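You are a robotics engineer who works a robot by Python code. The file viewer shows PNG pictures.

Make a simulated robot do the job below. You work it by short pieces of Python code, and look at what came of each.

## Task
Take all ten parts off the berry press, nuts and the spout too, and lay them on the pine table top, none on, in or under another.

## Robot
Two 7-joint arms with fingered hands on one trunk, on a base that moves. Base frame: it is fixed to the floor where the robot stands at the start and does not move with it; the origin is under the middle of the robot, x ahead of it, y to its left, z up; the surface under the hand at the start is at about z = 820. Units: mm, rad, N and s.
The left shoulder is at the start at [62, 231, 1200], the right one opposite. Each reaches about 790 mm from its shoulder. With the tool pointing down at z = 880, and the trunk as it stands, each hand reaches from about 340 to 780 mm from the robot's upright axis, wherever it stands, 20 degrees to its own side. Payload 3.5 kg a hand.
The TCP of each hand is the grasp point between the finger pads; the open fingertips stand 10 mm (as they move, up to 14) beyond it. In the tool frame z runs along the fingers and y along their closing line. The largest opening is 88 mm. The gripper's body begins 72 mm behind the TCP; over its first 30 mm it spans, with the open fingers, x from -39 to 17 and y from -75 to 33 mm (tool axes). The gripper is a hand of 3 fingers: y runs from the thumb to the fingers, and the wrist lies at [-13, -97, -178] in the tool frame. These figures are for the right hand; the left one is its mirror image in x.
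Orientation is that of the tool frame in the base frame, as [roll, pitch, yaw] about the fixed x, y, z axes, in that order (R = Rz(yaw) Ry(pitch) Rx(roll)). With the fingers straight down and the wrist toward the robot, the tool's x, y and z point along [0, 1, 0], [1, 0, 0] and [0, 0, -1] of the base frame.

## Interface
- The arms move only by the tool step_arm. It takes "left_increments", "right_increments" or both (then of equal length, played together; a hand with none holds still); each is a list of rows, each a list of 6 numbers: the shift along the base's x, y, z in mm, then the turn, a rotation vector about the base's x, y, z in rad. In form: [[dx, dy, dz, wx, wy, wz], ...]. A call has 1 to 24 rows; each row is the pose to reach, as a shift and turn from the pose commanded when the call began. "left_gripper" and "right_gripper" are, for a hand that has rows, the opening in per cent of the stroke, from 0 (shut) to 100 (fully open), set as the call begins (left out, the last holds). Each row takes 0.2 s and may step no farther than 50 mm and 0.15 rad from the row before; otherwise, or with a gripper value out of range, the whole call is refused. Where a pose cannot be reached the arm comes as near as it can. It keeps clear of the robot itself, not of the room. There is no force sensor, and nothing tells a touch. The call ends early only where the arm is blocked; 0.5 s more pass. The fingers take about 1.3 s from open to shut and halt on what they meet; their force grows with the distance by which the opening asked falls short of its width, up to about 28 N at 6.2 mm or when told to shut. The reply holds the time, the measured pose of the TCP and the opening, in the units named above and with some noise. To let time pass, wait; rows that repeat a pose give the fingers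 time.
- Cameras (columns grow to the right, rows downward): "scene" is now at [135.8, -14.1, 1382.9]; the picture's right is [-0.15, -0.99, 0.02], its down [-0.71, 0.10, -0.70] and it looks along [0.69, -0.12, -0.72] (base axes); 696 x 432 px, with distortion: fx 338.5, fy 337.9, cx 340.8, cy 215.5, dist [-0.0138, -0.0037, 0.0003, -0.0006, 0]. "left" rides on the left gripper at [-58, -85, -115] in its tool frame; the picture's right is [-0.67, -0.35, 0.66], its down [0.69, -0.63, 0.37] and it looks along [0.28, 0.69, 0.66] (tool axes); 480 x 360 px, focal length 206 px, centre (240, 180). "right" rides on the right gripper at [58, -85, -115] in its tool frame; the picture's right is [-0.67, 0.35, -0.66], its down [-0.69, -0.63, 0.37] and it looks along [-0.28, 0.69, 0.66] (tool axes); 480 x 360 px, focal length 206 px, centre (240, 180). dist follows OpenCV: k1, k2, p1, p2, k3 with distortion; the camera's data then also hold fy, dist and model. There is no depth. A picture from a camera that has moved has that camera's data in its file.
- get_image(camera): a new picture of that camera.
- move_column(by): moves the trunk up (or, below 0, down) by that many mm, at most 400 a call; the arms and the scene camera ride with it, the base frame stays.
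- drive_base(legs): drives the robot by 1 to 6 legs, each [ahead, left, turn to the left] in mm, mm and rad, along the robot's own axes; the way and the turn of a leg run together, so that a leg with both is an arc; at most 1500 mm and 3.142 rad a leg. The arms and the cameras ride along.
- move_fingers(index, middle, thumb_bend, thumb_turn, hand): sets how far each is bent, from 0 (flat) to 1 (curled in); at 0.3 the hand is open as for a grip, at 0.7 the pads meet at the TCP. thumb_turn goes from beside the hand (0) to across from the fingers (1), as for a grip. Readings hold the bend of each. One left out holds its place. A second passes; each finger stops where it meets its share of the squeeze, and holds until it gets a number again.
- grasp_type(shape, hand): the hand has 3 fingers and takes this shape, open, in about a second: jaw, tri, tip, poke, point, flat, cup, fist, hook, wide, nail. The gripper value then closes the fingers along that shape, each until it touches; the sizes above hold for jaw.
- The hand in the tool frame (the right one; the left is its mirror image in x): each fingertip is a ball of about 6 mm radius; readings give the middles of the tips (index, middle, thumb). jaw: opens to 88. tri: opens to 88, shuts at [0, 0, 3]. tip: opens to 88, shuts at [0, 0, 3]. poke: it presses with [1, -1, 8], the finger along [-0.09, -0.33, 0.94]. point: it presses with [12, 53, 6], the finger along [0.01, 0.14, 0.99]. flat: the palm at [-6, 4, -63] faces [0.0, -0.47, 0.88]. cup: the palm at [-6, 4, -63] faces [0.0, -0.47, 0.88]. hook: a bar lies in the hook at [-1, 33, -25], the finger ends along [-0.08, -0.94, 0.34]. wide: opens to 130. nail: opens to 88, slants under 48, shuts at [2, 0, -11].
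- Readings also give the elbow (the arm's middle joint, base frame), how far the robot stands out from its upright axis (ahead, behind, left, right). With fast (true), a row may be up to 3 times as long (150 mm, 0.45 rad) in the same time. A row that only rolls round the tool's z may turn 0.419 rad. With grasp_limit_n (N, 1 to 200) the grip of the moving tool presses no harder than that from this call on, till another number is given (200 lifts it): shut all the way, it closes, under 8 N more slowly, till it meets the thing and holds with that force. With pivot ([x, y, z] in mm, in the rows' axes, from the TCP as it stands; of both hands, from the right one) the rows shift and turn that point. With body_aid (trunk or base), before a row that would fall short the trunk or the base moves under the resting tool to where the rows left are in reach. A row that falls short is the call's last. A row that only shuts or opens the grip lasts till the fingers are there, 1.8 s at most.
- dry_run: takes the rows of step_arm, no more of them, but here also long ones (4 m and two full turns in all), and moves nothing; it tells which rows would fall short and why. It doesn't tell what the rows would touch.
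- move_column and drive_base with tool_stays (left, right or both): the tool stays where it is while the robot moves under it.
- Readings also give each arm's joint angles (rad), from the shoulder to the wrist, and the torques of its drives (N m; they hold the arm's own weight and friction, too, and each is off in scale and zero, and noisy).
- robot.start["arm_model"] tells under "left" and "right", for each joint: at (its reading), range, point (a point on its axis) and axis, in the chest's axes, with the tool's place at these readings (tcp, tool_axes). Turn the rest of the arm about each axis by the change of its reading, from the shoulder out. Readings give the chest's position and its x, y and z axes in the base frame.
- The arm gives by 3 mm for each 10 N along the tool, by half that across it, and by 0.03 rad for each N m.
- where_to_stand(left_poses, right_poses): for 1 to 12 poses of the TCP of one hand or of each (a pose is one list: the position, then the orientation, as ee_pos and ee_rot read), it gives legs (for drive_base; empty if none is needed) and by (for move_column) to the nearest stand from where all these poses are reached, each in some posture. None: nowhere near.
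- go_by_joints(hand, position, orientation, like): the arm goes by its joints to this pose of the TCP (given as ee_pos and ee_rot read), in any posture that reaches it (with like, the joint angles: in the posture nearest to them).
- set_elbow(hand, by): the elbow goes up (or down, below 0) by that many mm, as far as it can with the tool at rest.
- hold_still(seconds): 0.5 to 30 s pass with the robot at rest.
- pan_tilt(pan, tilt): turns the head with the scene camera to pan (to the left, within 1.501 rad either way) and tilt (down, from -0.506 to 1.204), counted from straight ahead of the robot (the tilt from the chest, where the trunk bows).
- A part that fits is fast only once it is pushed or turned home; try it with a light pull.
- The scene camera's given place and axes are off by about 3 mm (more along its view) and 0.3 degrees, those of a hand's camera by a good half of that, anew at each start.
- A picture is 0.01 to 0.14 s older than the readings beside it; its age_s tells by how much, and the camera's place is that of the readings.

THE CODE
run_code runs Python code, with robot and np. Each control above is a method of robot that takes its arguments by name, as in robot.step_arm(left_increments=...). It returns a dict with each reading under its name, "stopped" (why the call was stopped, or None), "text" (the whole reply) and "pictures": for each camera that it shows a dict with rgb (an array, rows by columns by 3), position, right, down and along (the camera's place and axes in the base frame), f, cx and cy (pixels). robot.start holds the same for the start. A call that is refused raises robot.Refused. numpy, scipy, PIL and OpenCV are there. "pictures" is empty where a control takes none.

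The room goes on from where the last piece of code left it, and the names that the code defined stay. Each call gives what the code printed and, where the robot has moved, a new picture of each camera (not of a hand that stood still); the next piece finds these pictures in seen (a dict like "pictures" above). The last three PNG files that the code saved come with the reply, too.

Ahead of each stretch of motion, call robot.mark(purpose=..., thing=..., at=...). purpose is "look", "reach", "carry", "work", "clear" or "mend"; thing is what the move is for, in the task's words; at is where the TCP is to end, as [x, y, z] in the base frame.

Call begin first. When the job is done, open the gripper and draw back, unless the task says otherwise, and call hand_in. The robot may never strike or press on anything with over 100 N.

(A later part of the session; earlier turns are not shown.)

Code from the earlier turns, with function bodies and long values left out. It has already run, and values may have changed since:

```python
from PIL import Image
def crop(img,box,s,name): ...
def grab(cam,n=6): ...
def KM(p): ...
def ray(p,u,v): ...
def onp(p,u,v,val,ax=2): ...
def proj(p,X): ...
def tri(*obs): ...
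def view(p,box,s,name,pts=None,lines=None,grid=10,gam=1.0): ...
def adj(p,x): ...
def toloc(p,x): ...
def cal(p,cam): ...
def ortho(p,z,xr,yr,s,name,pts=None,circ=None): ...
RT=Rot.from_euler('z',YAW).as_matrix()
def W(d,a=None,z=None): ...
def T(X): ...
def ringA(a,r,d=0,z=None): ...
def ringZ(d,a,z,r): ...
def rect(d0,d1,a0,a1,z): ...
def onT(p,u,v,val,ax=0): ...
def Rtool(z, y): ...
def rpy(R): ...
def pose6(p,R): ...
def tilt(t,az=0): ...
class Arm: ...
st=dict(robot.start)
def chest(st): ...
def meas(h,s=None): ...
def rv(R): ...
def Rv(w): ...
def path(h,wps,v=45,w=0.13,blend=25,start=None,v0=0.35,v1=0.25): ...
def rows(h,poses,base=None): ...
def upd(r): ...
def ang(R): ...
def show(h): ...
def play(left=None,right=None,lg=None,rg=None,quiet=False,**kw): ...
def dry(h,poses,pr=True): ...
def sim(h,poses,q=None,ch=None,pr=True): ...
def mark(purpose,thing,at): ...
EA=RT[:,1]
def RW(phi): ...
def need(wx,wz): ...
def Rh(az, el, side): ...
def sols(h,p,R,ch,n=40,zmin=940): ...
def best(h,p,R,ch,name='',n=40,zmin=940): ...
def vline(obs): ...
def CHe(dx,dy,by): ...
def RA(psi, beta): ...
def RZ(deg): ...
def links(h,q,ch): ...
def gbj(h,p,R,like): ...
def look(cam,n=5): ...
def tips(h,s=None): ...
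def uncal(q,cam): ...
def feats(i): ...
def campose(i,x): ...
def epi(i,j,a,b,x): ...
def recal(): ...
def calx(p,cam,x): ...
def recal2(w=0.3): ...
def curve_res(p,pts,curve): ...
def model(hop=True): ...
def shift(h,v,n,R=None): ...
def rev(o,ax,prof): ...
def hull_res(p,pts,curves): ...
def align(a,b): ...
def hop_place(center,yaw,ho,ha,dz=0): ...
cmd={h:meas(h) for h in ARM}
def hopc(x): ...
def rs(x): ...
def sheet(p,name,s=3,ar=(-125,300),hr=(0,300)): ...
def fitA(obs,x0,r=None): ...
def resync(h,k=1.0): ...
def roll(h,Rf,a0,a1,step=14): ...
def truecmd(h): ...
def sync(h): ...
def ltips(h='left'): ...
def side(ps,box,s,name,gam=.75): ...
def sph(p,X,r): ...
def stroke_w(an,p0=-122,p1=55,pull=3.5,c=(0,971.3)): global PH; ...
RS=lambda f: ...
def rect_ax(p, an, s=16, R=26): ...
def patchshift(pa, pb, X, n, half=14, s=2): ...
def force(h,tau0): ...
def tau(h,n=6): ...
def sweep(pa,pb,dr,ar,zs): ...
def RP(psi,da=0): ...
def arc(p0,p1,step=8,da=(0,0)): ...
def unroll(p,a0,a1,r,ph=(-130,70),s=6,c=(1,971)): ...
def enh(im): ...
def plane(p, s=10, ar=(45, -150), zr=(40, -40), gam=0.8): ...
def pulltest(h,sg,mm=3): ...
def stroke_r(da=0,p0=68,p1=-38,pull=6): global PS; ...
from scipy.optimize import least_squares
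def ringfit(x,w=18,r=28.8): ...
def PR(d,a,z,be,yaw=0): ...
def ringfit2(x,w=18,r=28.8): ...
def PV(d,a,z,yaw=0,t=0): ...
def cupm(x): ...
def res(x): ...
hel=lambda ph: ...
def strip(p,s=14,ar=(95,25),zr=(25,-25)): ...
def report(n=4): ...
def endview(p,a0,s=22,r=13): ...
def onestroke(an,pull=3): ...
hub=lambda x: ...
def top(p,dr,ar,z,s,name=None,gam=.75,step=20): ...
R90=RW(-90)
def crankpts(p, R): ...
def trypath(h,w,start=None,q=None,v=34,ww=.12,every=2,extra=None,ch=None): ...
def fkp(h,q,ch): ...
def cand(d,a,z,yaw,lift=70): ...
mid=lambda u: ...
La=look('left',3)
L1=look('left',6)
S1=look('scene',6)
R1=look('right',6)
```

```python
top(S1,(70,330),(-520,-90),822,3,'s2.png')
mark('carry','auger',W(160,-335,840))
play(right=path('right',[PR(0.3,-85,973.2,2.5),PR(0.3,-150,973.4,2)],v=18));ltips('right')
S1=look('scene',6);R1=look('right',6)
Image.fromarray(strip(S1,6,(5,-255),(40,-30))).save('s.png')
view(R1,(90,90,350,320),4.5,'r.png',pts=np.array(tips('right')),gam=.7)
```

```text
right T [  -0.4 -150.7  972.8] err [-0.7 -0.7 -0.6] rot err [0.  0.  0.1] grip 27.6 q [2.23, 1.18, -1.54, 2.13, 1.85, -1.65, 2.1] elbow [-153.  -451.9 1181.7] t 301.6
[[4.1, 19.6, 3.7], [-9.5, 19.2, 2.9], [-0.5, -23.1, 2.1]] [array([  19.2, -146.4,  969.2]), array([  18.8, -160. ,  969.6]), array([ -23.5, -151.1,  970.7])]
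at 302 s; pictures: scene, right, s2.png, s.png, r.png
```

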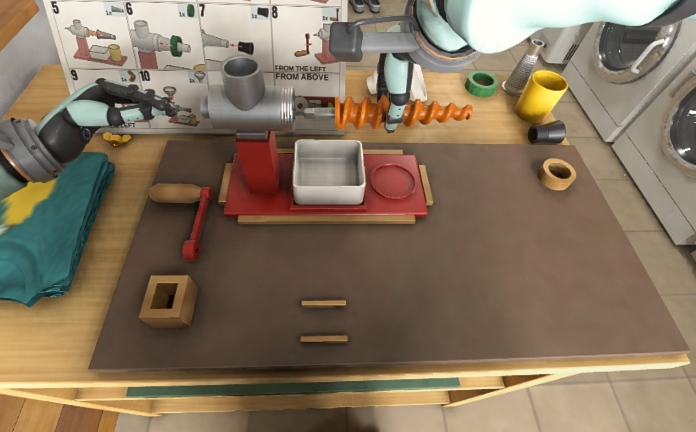

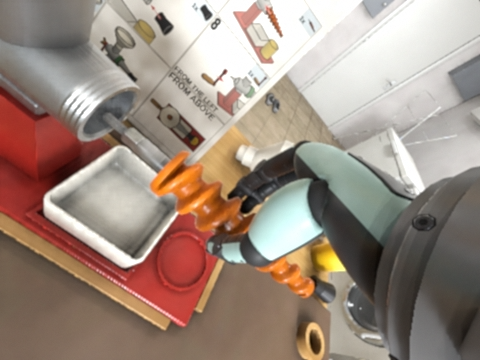

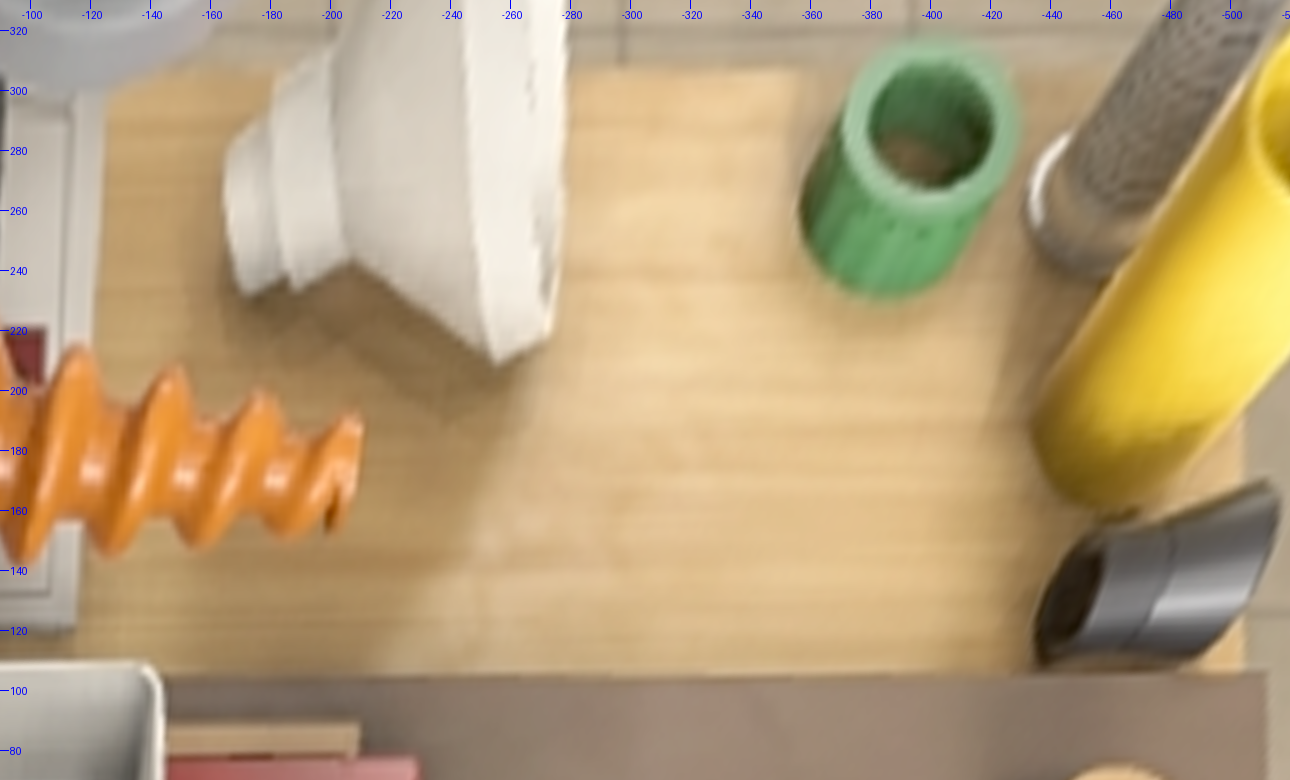

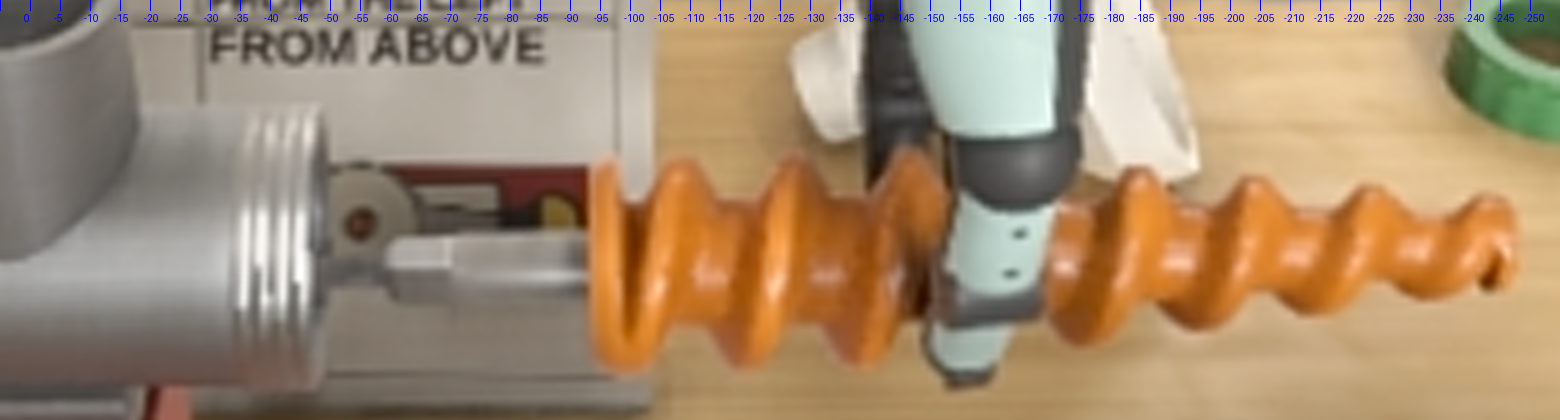

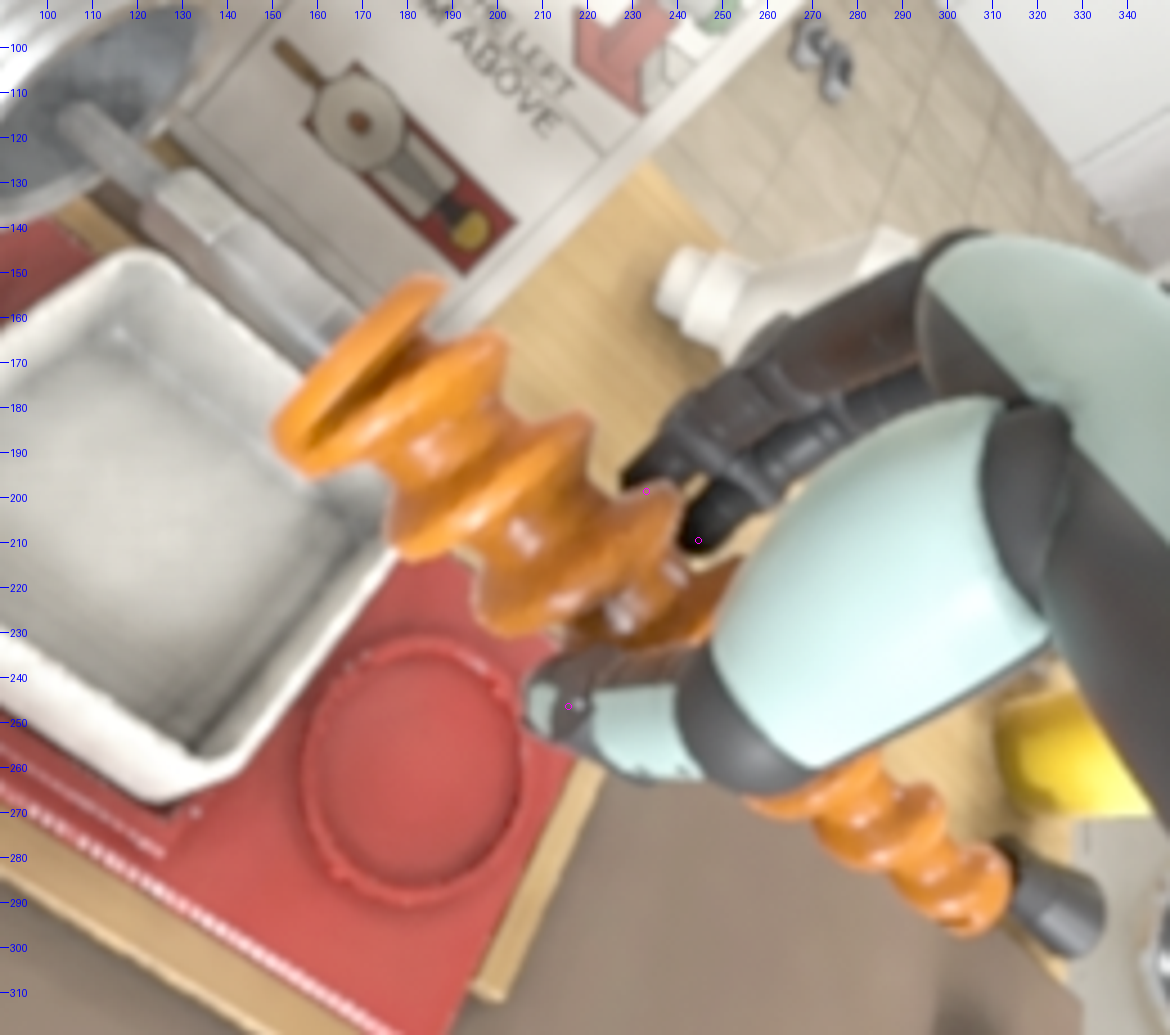

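```python
w=[PR(0.3,-178,973,2),PR(110,-305,925,3,18),PR(158,-334,880,3,25),PR(158,-334,843,3,25)]
ps=path('right',w,v=30,w=.1,v1=.15);o=sim('right',ps,pr=False);print(min(x[3][2] for x in o),max(x[1] for x in o),o[-1][0]);dry('right',ps)
play(right=ps);ltips('right')
S1=look('scene',6);R1=look('right',6)
p,R=meas('right');ax=RZ(25)@EA
am=rev(p+[0,0,-3]-1.5*R[:,1],ax,[(105,3),(55,17.5),(-22,17.5),(-95,8)])
view(S1,(360,40,580,170),5,'s.png',lines=am,gam=.7)
view(R1,(60,60,350,320),4,'r.png',lines=am,gam=.7)
```

```text
1068.8306774560367 0.0002446252191407903 [ 1.6  1.4 -1.4  1.5  1.9 -0.9  0.4]
13 every row is in reach
right T [ 159.7 -334.4  843.3] err [ 1.7 -0.4  0.3] rot err [0.1 0.  0.1] grip 27.3 q [1.6, 1.37, -1.37, 1.5, 1.86, -0.88, 0.44] elbow [-174.4 -530.  1069.7] t 305.2
[[4.1, 19.6, 3.7], [-9.5, 19.2, 2.9], [-0.5, -23.1, 2.1]] [array([ 175.6, -322.2,  839.8]), array([ 181. , -334.7,  839.9]), array([ 138.9, -344.5,  841.2])]
at 305 s; pictures: scene, right, s.png, r.png
```

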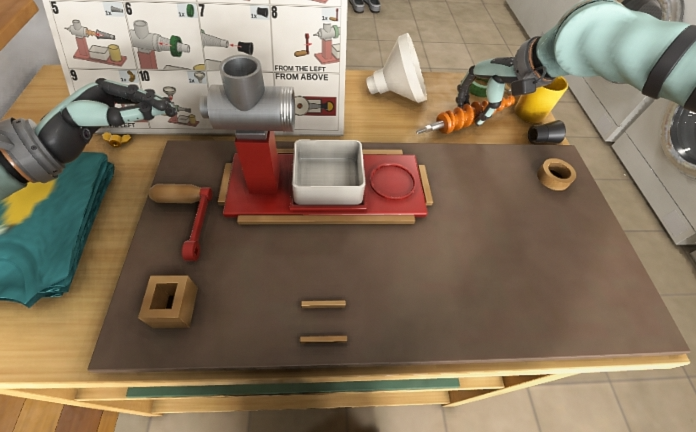

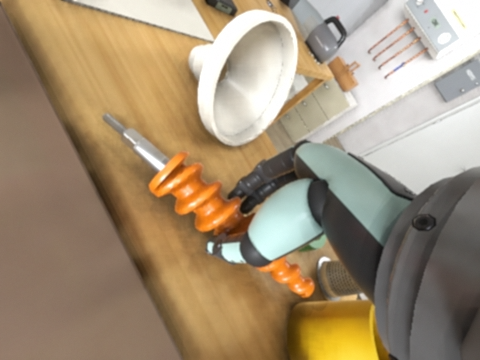

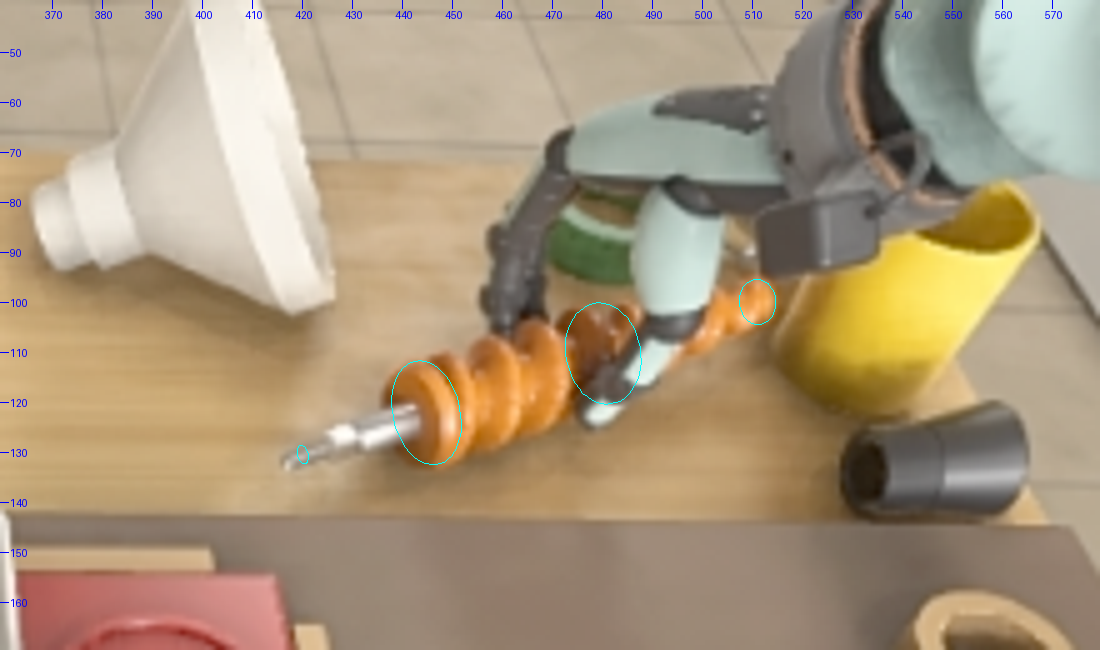

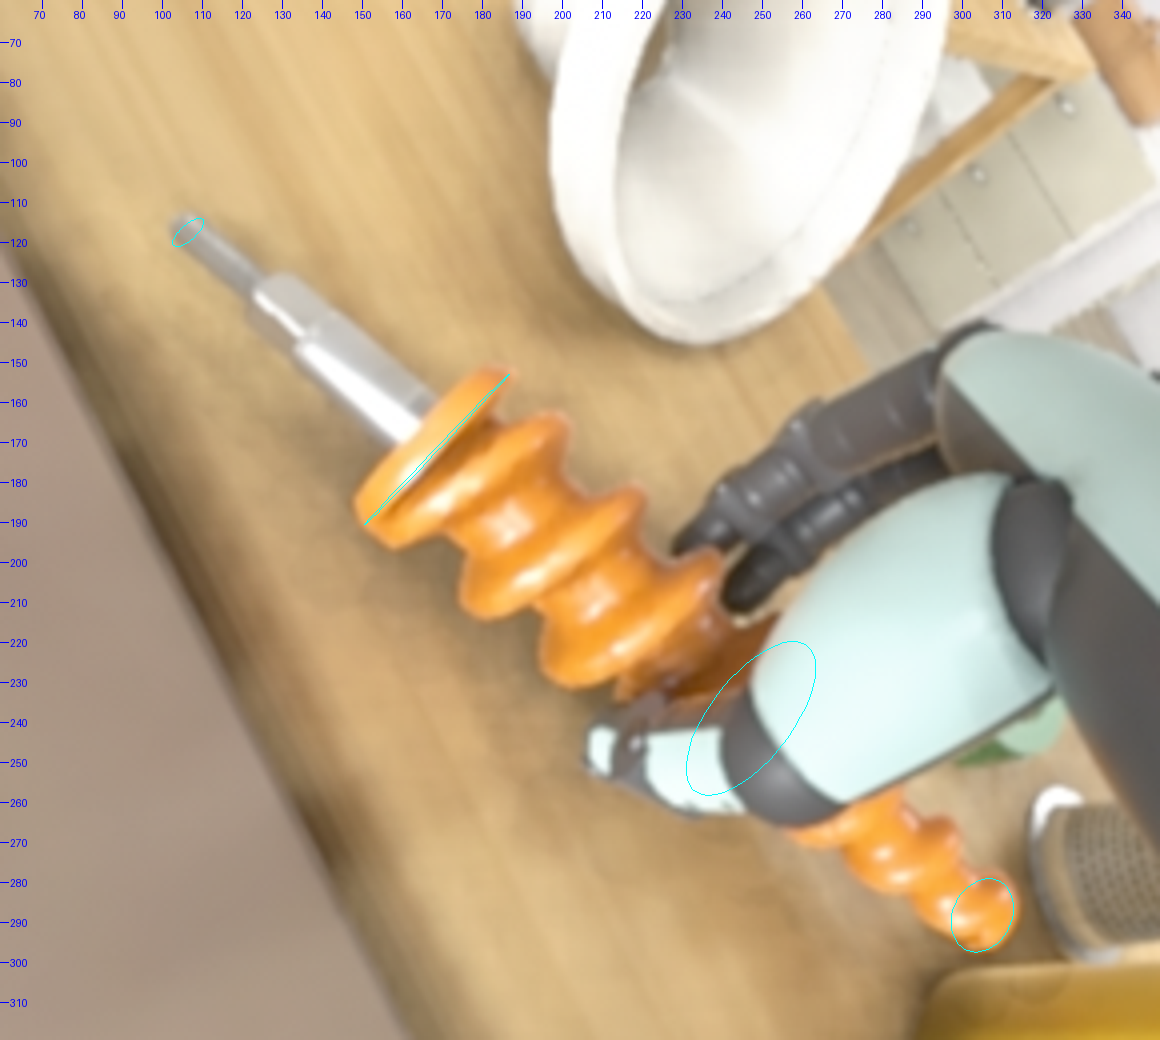

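```python
play(right=path('right',[PR(158,-334,839.6,3,25)],v=4),quiet=True)
mark('clear','auger',W(155,-330,900))
play(right=[cmd['right']],rg=50);ltips('right')
S2=look('scene',6);R2=look('right',6)
view(S2,(320,20,580,190),5,'s.png',lines=am,gam=.7)
view(R2,(0,0,350,320),3.5,'r.png',lines=am,gam=.7,grid=20)
```

```text
right T [ 158.4 -335.   839.3] err [ 0.4 -1.  -0.3] rot err [0.1 0.  0.1] grip 43.5 q [1.63, 1.38, -1.42, 1.51, 1.87, -0.85, 0.43] elbow [-174.6 -527.6 1071.8] t 307.3
[[4.5, 28.3, 3.8], [-9.8, 28.0, 3.4], [0.3, -29.1, 2.6]] [array([ 182.1, -318.7,  835.8]), array([ 187.9, -331.8,  835.4]), array([ 131.9, -347. ,  836.7])]
at 307 s; pictures: scene, right, s.png, r.png
```

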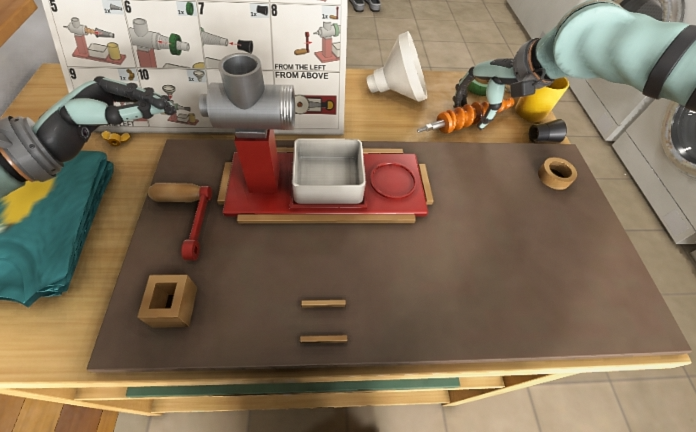

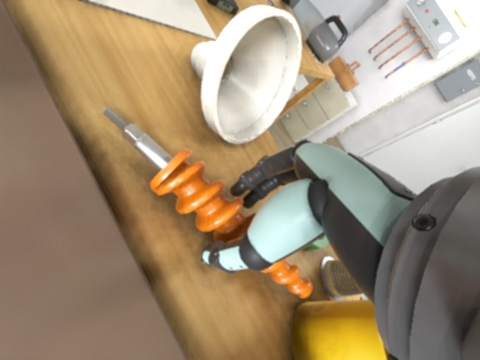

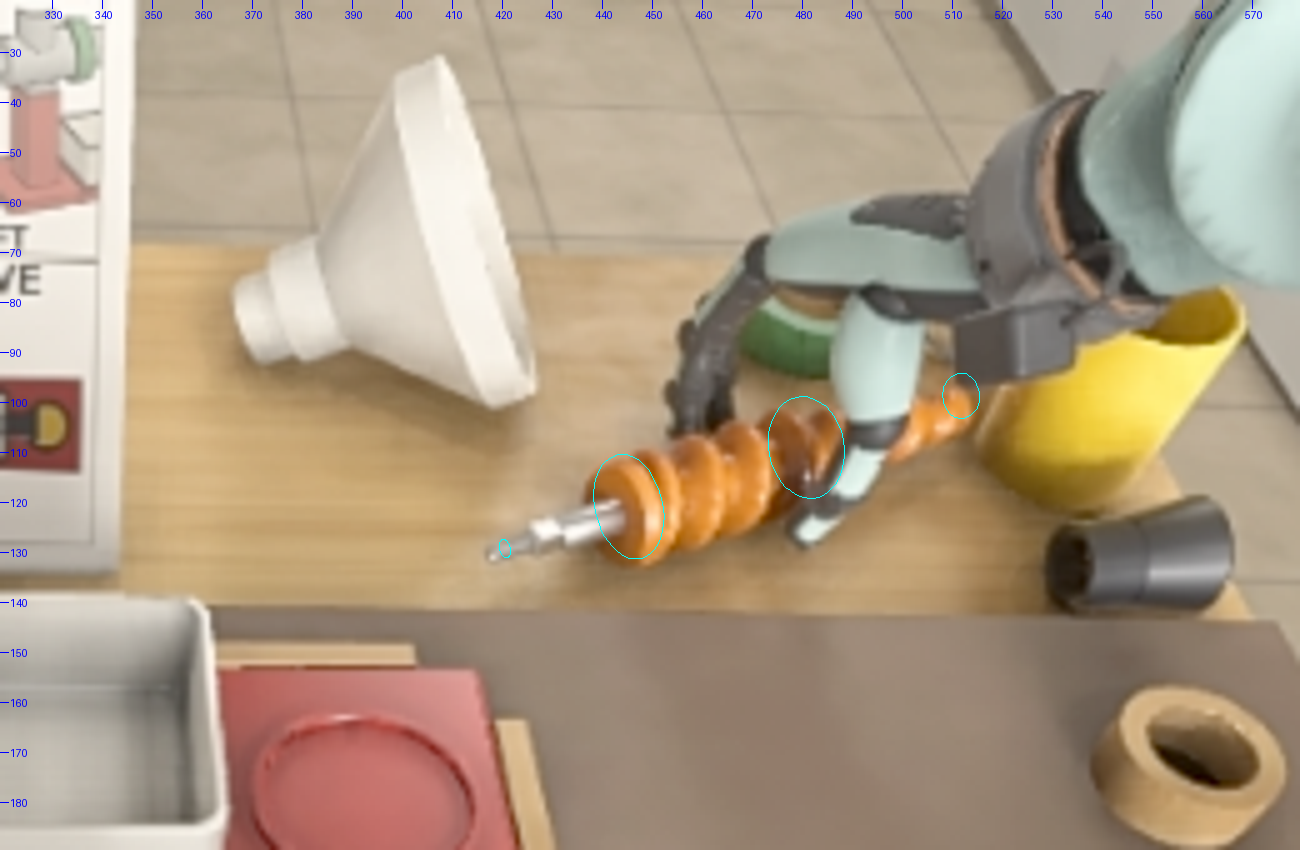

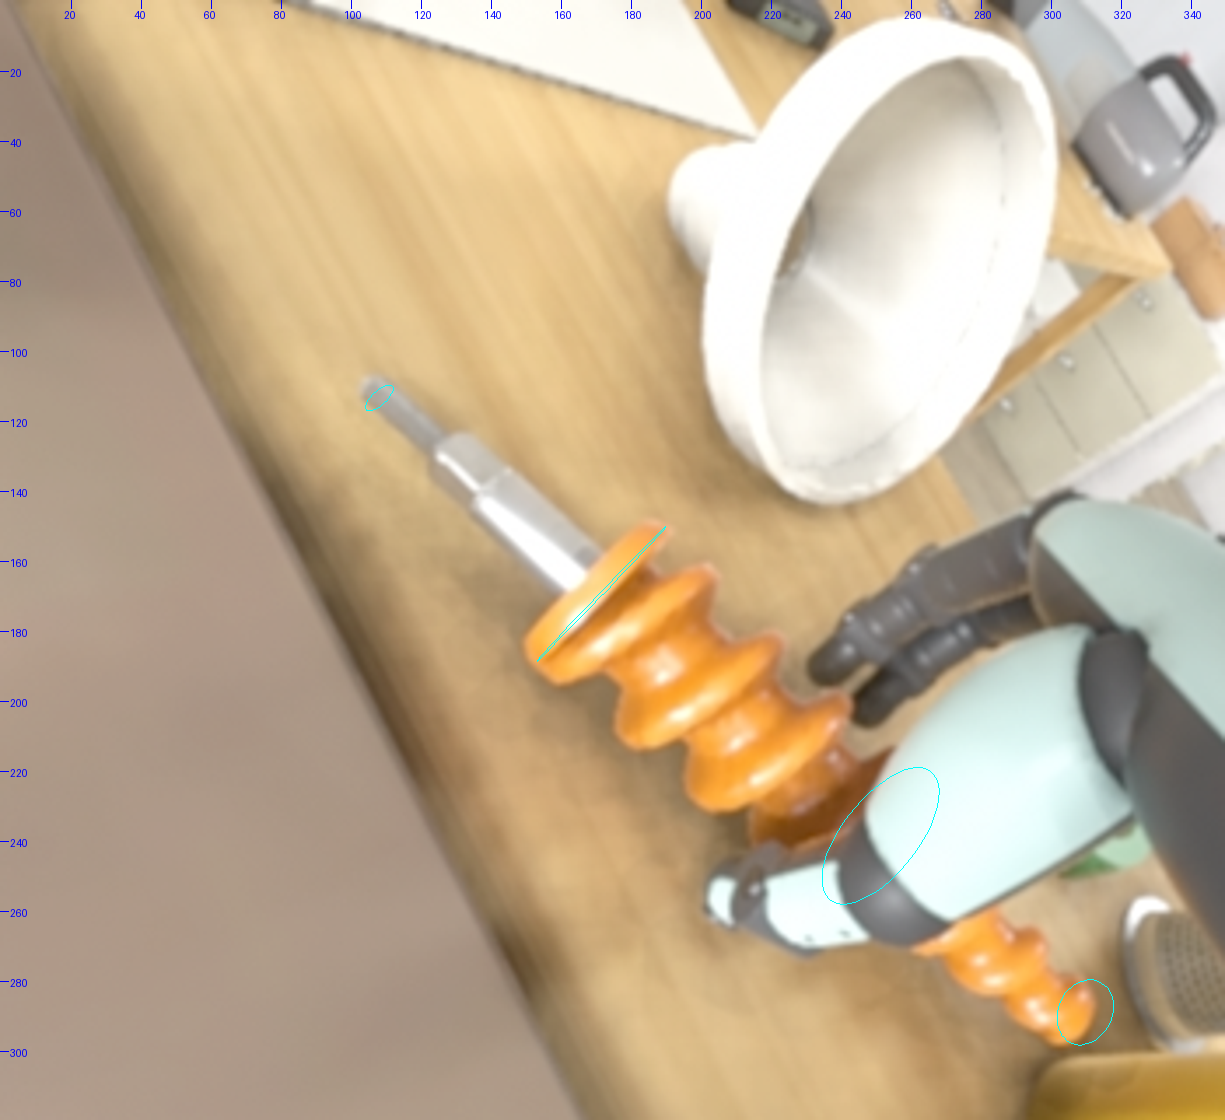

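```python
print(onT(R2,90,2,820,2),onT(R2,214,39.5,820,2),onT(S2,343,134,820,2),onT(S2,343,134,835,2))
def hop(x): 
    ax=RT@np.array([x[3],1,x[4]]);return rev(W(*x[:3]),ax,[(0,x[5]),(x[6],x[5]),(x[7],19),(x[7]+18,19),(x[7]+33,15)])
def res(x):
    c=hop(x)
    return np.r_[hull_res(S2,[(407.5,30.6),(398.8,35),(414,48),(423,76),(426.3,96),(418,101.3),(366,79),(367.5,88),(372,92)],c),
      curve_res(S2,[(398,45),(401,62),(407,82),(413,96)],c[1]),
      curve_res(R2,[(301,45),(297,75),(283,108),(262,134),(240,143),(216,130),(214,95),(228,50),(252,22),(275,12),(294,22)],c[0]),
      curve_res(R2,[(200,95),(205,62),(222,28),(245,9),(205,118)],c[1]),(x[5]-57.5),(x[6]-16.5)*.5]
f=least_squares(res,[237,-255,877,0,-.35,57.5,16.5,62],x_scale=[1,1,1,.03,.03,1,1,1],jac=lambda x:np.array([(res(x+e)-res(x-e))/(2*e.sum()) for e in np.diag([.3,.3,.3,.01,.01,.3,.3,.3])]).T,loss='soft_l1')
print([round(float(v),2) for v in f.x],f.fun.round(1));c=hop(f.x);HOP=c
Pn=T(np.concatenate([c[i]*(1-u)+c[i+1]*u for i in range(4) for u in np.linspace(0,1,12)]))
for a in range(-170,-262,-10):
    m=(abs(Pn[:,1]-a)<3);m2=m&(Pn[:,2]<865);print(a,Pn[m,0].min().round(),Pn[m2,0].min().round() if m2.any() else None)
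L=[rect(-41,41,-129,-43,888),rect(-38,38,-126,-46,849)]
view(S2,(280,20,440,220),5,'s.png',lines=c+L,gam=.7)
view(R2,(170,0,320,160),5,'r.png',lines=c,gam=.7)
```

```text
[ 155.  -113.3  820. ] [ 308.4 -112.7  820. ] [ 122. -115.  820.] [ 105.8 -113.7  835. ]
[237.96, -246.03, 875.37, 0.08, -0.57, 57.63, 17.21, 58.63] [-0.1  0.6  1.1  0.   0.2 -0.7  0.4 -0.6  0.4  0.4  0.2  0.2  0.3  0.4
  0.   0.   0.8  0.3  1.2  0.7  0.5  0.4  0.5  0.2  0.5  0.1  0.7  0.9
  1.   0.1  0.4]
-170 226.0 226.0
-180 224.0 224.0
-190 221.0 221.0
-200 207.0 209.0
-210 192.0 197.0
-220 183.0 189.0
-230 181.0 182.0
-240 180.0 181.0
-250 183.0 183.0
-260 189.0 189.0
at 307 s; pictures: s.png, r.png
```

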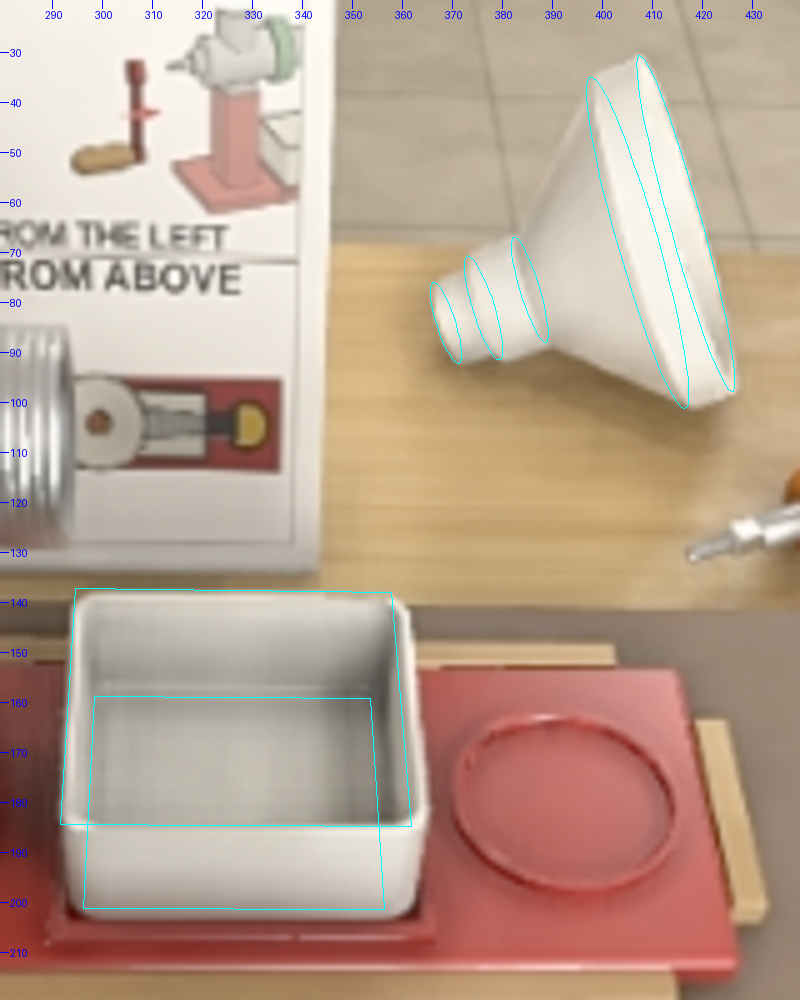

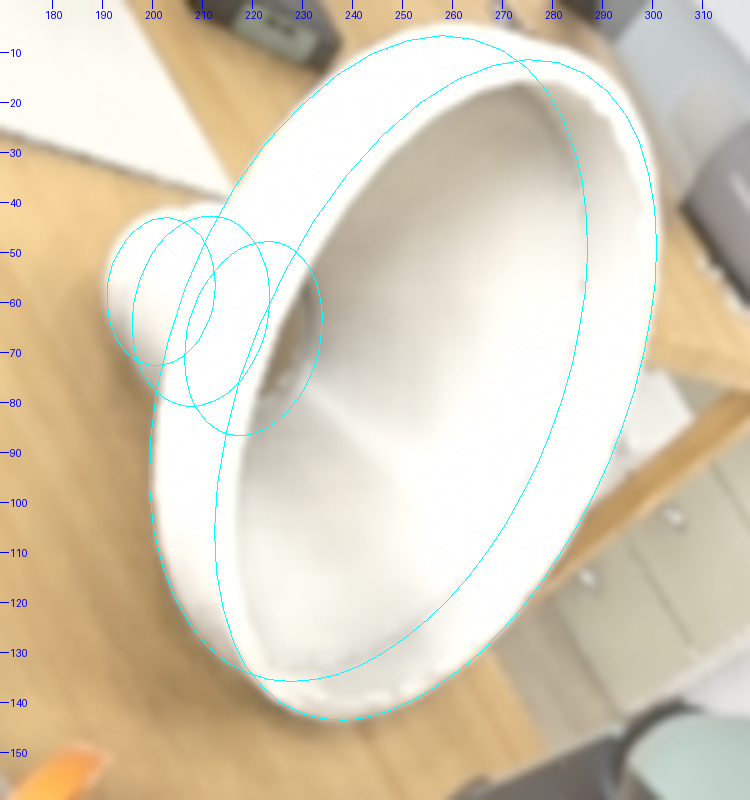

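```python
PY=lambda d,a,z,t=14,yaw=90:(W(d,a,z),RZ(yaw)@tilt(t,0))
w=[PR(157,-333,880,3,25),PV(100,-270,935,50,6),PY(3,-136,925),PY(2,-132.5,903)]
w2=[PY(2,-132,877),PY(2,-132,905),PY(30,-208,908),PY(145,-211,885),PY(145,-211,849)]
ps,o=trypath('right',w+w2,v=40,every=3)
print(robot.start['arm_model']['right']['range']);dry('right',ps)
```

```text
[ 157. -333.  860.] [1.66, 1.38, -1.41, 1.5, 1.9, -0.89, 0.44] 0.0 0.0 [-172. -528. 1077.] wr [  79. -394. 1037.] cam [  58. -322.  978.] 
[ 119. -291.  917.] [1.7, 1.46, -1.32, 1.66, 2.06, -0.94, 0.21] 0.0 0.0 [-189. -539. 1094.] wr [  48. -376. 1087.] cam [  12. -311. 1027.] 
[  72. -232.  932.] [1.65, 1.44, -1.2, 1.78, 2.23, -0.95, -0.07] 0.0 0.0 [-186. -538. 1087.] wr [  27. -345. 1094.] cam [ -26. -293. 1034.] 
[  24. -165.  927.] [1.54, 1.31, -1.04, 1.83, 2.37, -1.02, -0.3] 0.0 0.0 [-163. -521. 1058.] wr [  18. -298. 1080.] cam [ -49. -263. 1022.] 
[  13. -162.  906.] [1.39, 1.24, -0.9, 1.79, 2.43, -1.14, -0.44] 0.0 0.0 [-159. -517. 1022.] wr [  26. -299. 1055.] cam [ -45. -272.  997.] 
[ 102. -210.  894.] [1.35, 1.04, -0.72, 1.31, 2.51, -1.52, -0.57] 0.0 0.0 [-134. -480.  988.] wr [ 115. -347. 1043.] cam [  44. -320.  985.] 
[ 145. -211.  849.] [1.33, 0.81, -0.53, 0.98, 2.37, -1.72, -0.65] 0.0 0.0 [-115. -427.  952.] wr [ 158. -348.  998.] cam [  87. -321.  940.] 
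[[-1.15192, 2.96706], [-0.40143, 2.56563], [-2.56563, 2.56563], [0.03491, 2.51327], [-2.86234, 2.86234], [-2.86234, 2.86234], [-3.00197, 3.00197]]
19 every row is in reach
at 307 s; pictures: scene
```

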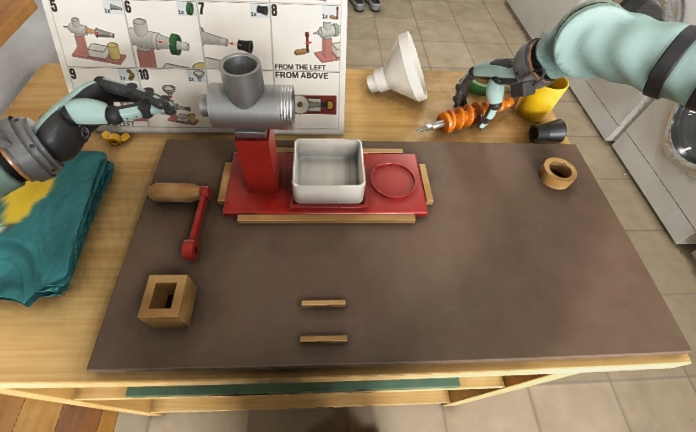

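```python
w=[PR(157,-333,885,3,25),PV(100,-270,935,50,6),PY(0,-140,928),PY(-1.5,-133,903)]
ps=path('right',w,v=42,w=.13)
play(right=ps[:3],quiet=True)
mark('reach','tray',W(-1.5,-132,875))
play(right=ps[3:],rg=32)
S1=look('scene',6);R1=look('right',6);ltips('right')
L=[rect(-41,41,-133.5,-43.5,888)]
view(S1,(280,60,540,220),4.5,'s.png',lines=L+am,gam=.7)
view(R1,(90,100,330,320),5,'r.png',lines=L,pts=np.array(tips('right')),gam=.8)
```

```text
right T [  -1.9 -133.1  902.7] err [-0.4 -0.1 -0.3] rot err [ 0.2  0.1 -0.2] grip 27.2 q [1.55, 1.26, -1.1, 1.87, 2.41, -0.97, -0.43] elbow [-155.6 -510.  1049.1] t 311.4
[[5.3, 20.9, 3.6], [-9.3, 20.0, 3.7], [0.3, -21.4, 3.5]] [array([  -7.1, -112. ,  904.3]), array([   7.5, -112.9,  904. ]), array([  -2.2, -153. ,  894.1])]
at 311 s; pictures: scene, right, s.png, r.png
```

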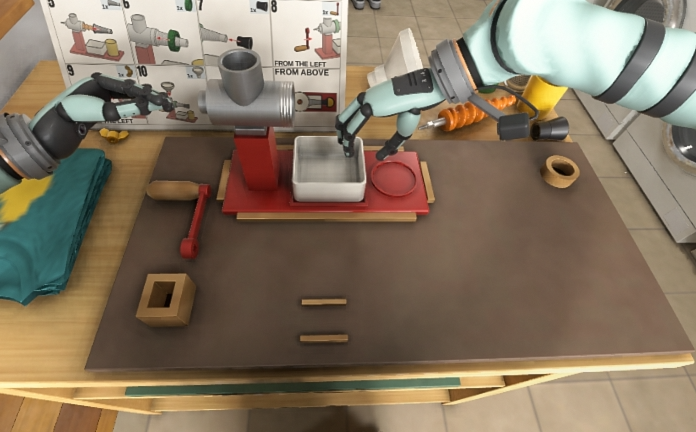

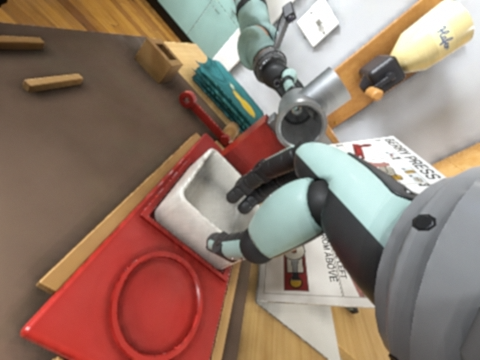

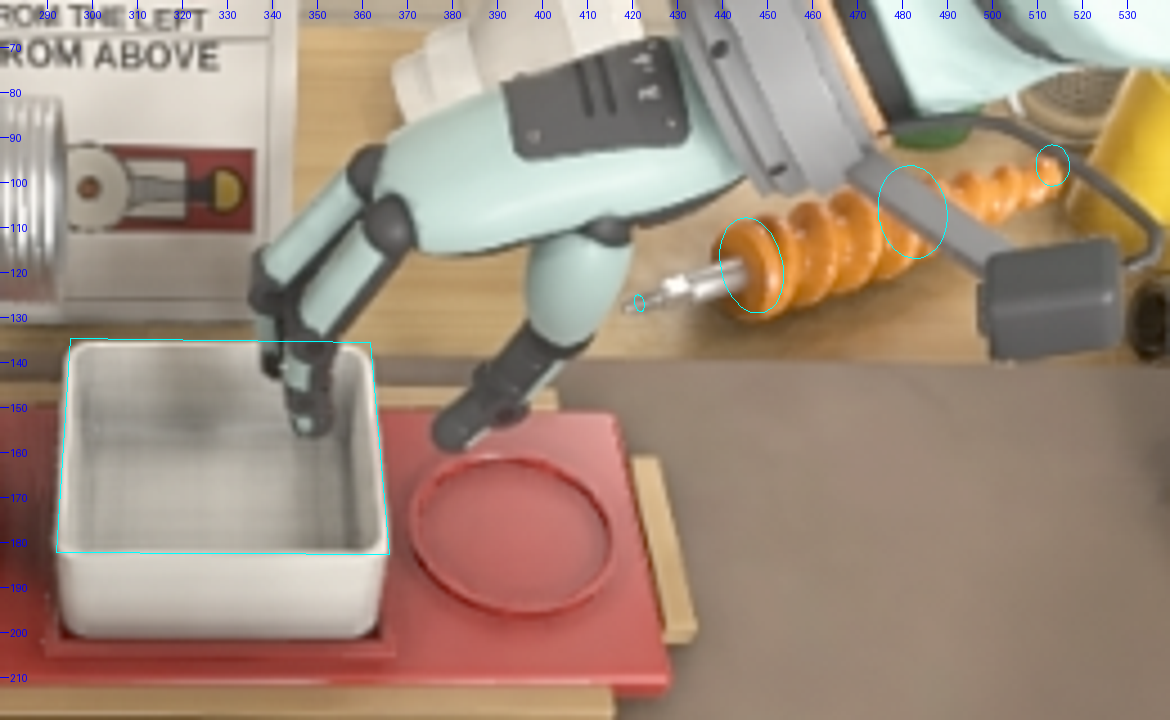

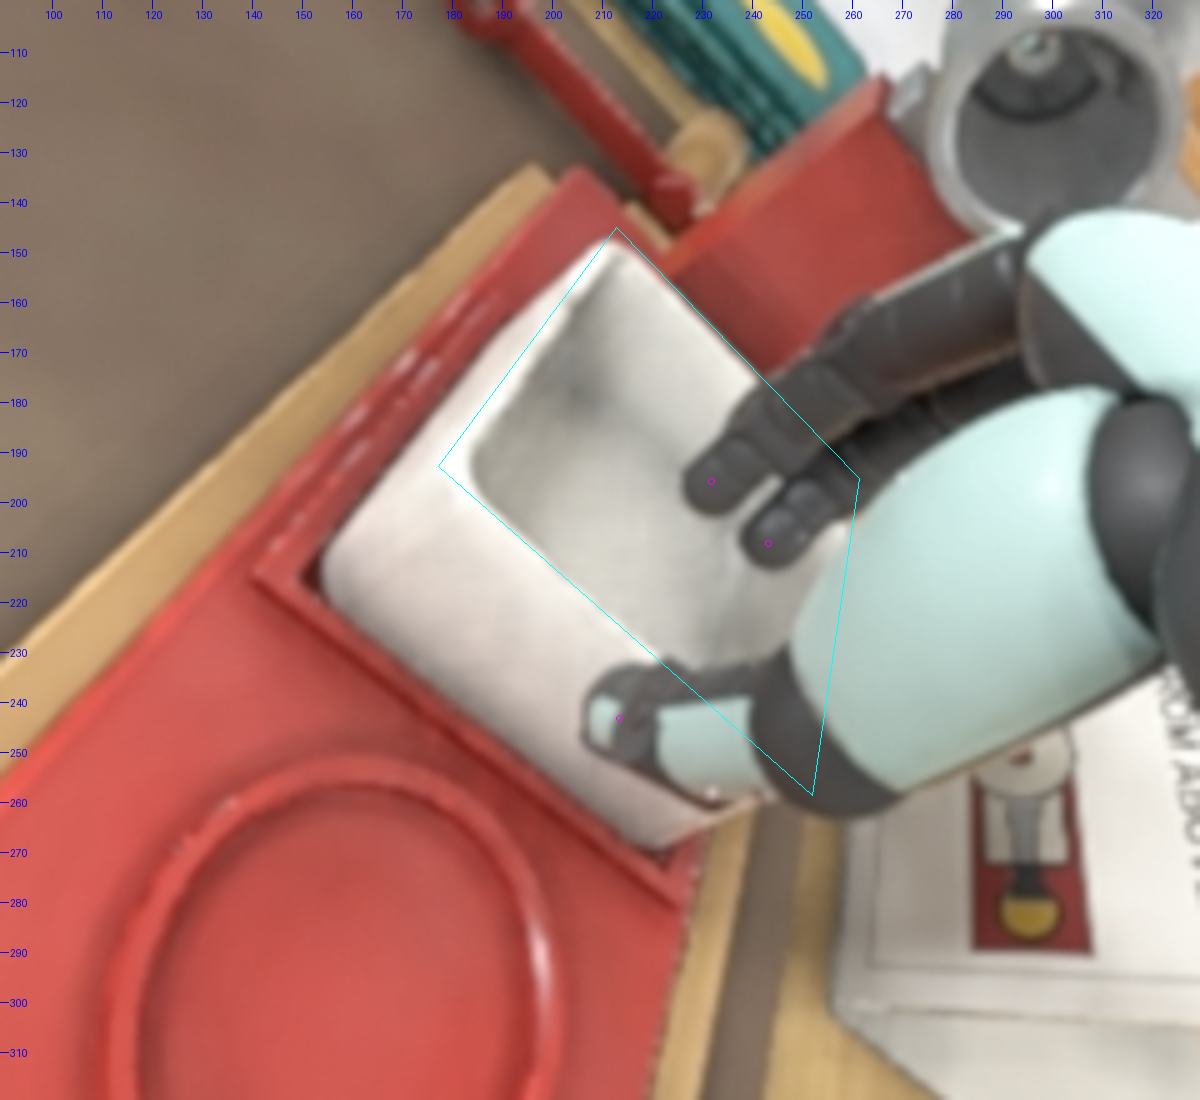

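```python
play(right=path('right',[PY(-1.5,-132.8,875)],v=16),quiet=True)
play(right=[cmd['right']],rg=0,grasp_limit_n=22);ltips('right');ZG=T(meas('right')[0])[2]
mark('carry','tray',W(142,-212,847))
play(right=path('right',[PY(-1.5,-133.5,899)],v=10));ltips('right')
S1=look('scene',6);R1=look('right',6);dz=T(meas('right')[0])[2]-ZG
L=[rect(-41,41,-133.5,-43.5,888+dz),rect(-41,41,-133.5,-43.5,848+dz)]
view(S1,(270,90,420,230),7,'s.png',lines=L,gam=.7)
view(R1,(110,110,330,320),5,'r.png',lines=L,pts=np.array(tips('right')),gam=.8);print(ZG,dz)
```

```text
right T [  -0.7 -133.5  874.9] err [ 0.8 -0.7 -0.1] rot err [ 0.1  0.1 -0.2] grip 0.0 q [1.51, 1.24, -1.14, 1.87, 2.37, -0.91, -0.49] elbow [-154.3 -509.3 1039.8] t 313.9
[[2.6, 4.5, 2.2], [-8.9, 5.2, 2.4], [-0.9, -6.2, 1.9]] [array([  -3.3, -128.6,  873.9]), array([   8.2, -127.9,  873.8]), array([   0.2, -139.1,  871.5])]
right T [  -1.1 -133.8  899.3] err [ 0.4 -0.3  0.3] rot err [ 0.1  0.1 -0.2] grip 0.0 q [1.55, 1.26, -1.12, 1.87, 2.4, -0.95, -0.45] elbow [-156.7 -509.1 1048.3] t 315.4
[[5.3, 3.5, 4.0], [-9.6, 5.6, 2.3], [0.3, -4.7, 2.0]] [array([  -6.4, -129.5,  896.3]), array([   8.5, -127.9,  898.4]), array([  -1.4, -137.9,  896.2])]
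874.9 24.399999999999977
at 315 s; pictures: scene, right, s.png, r.png
```

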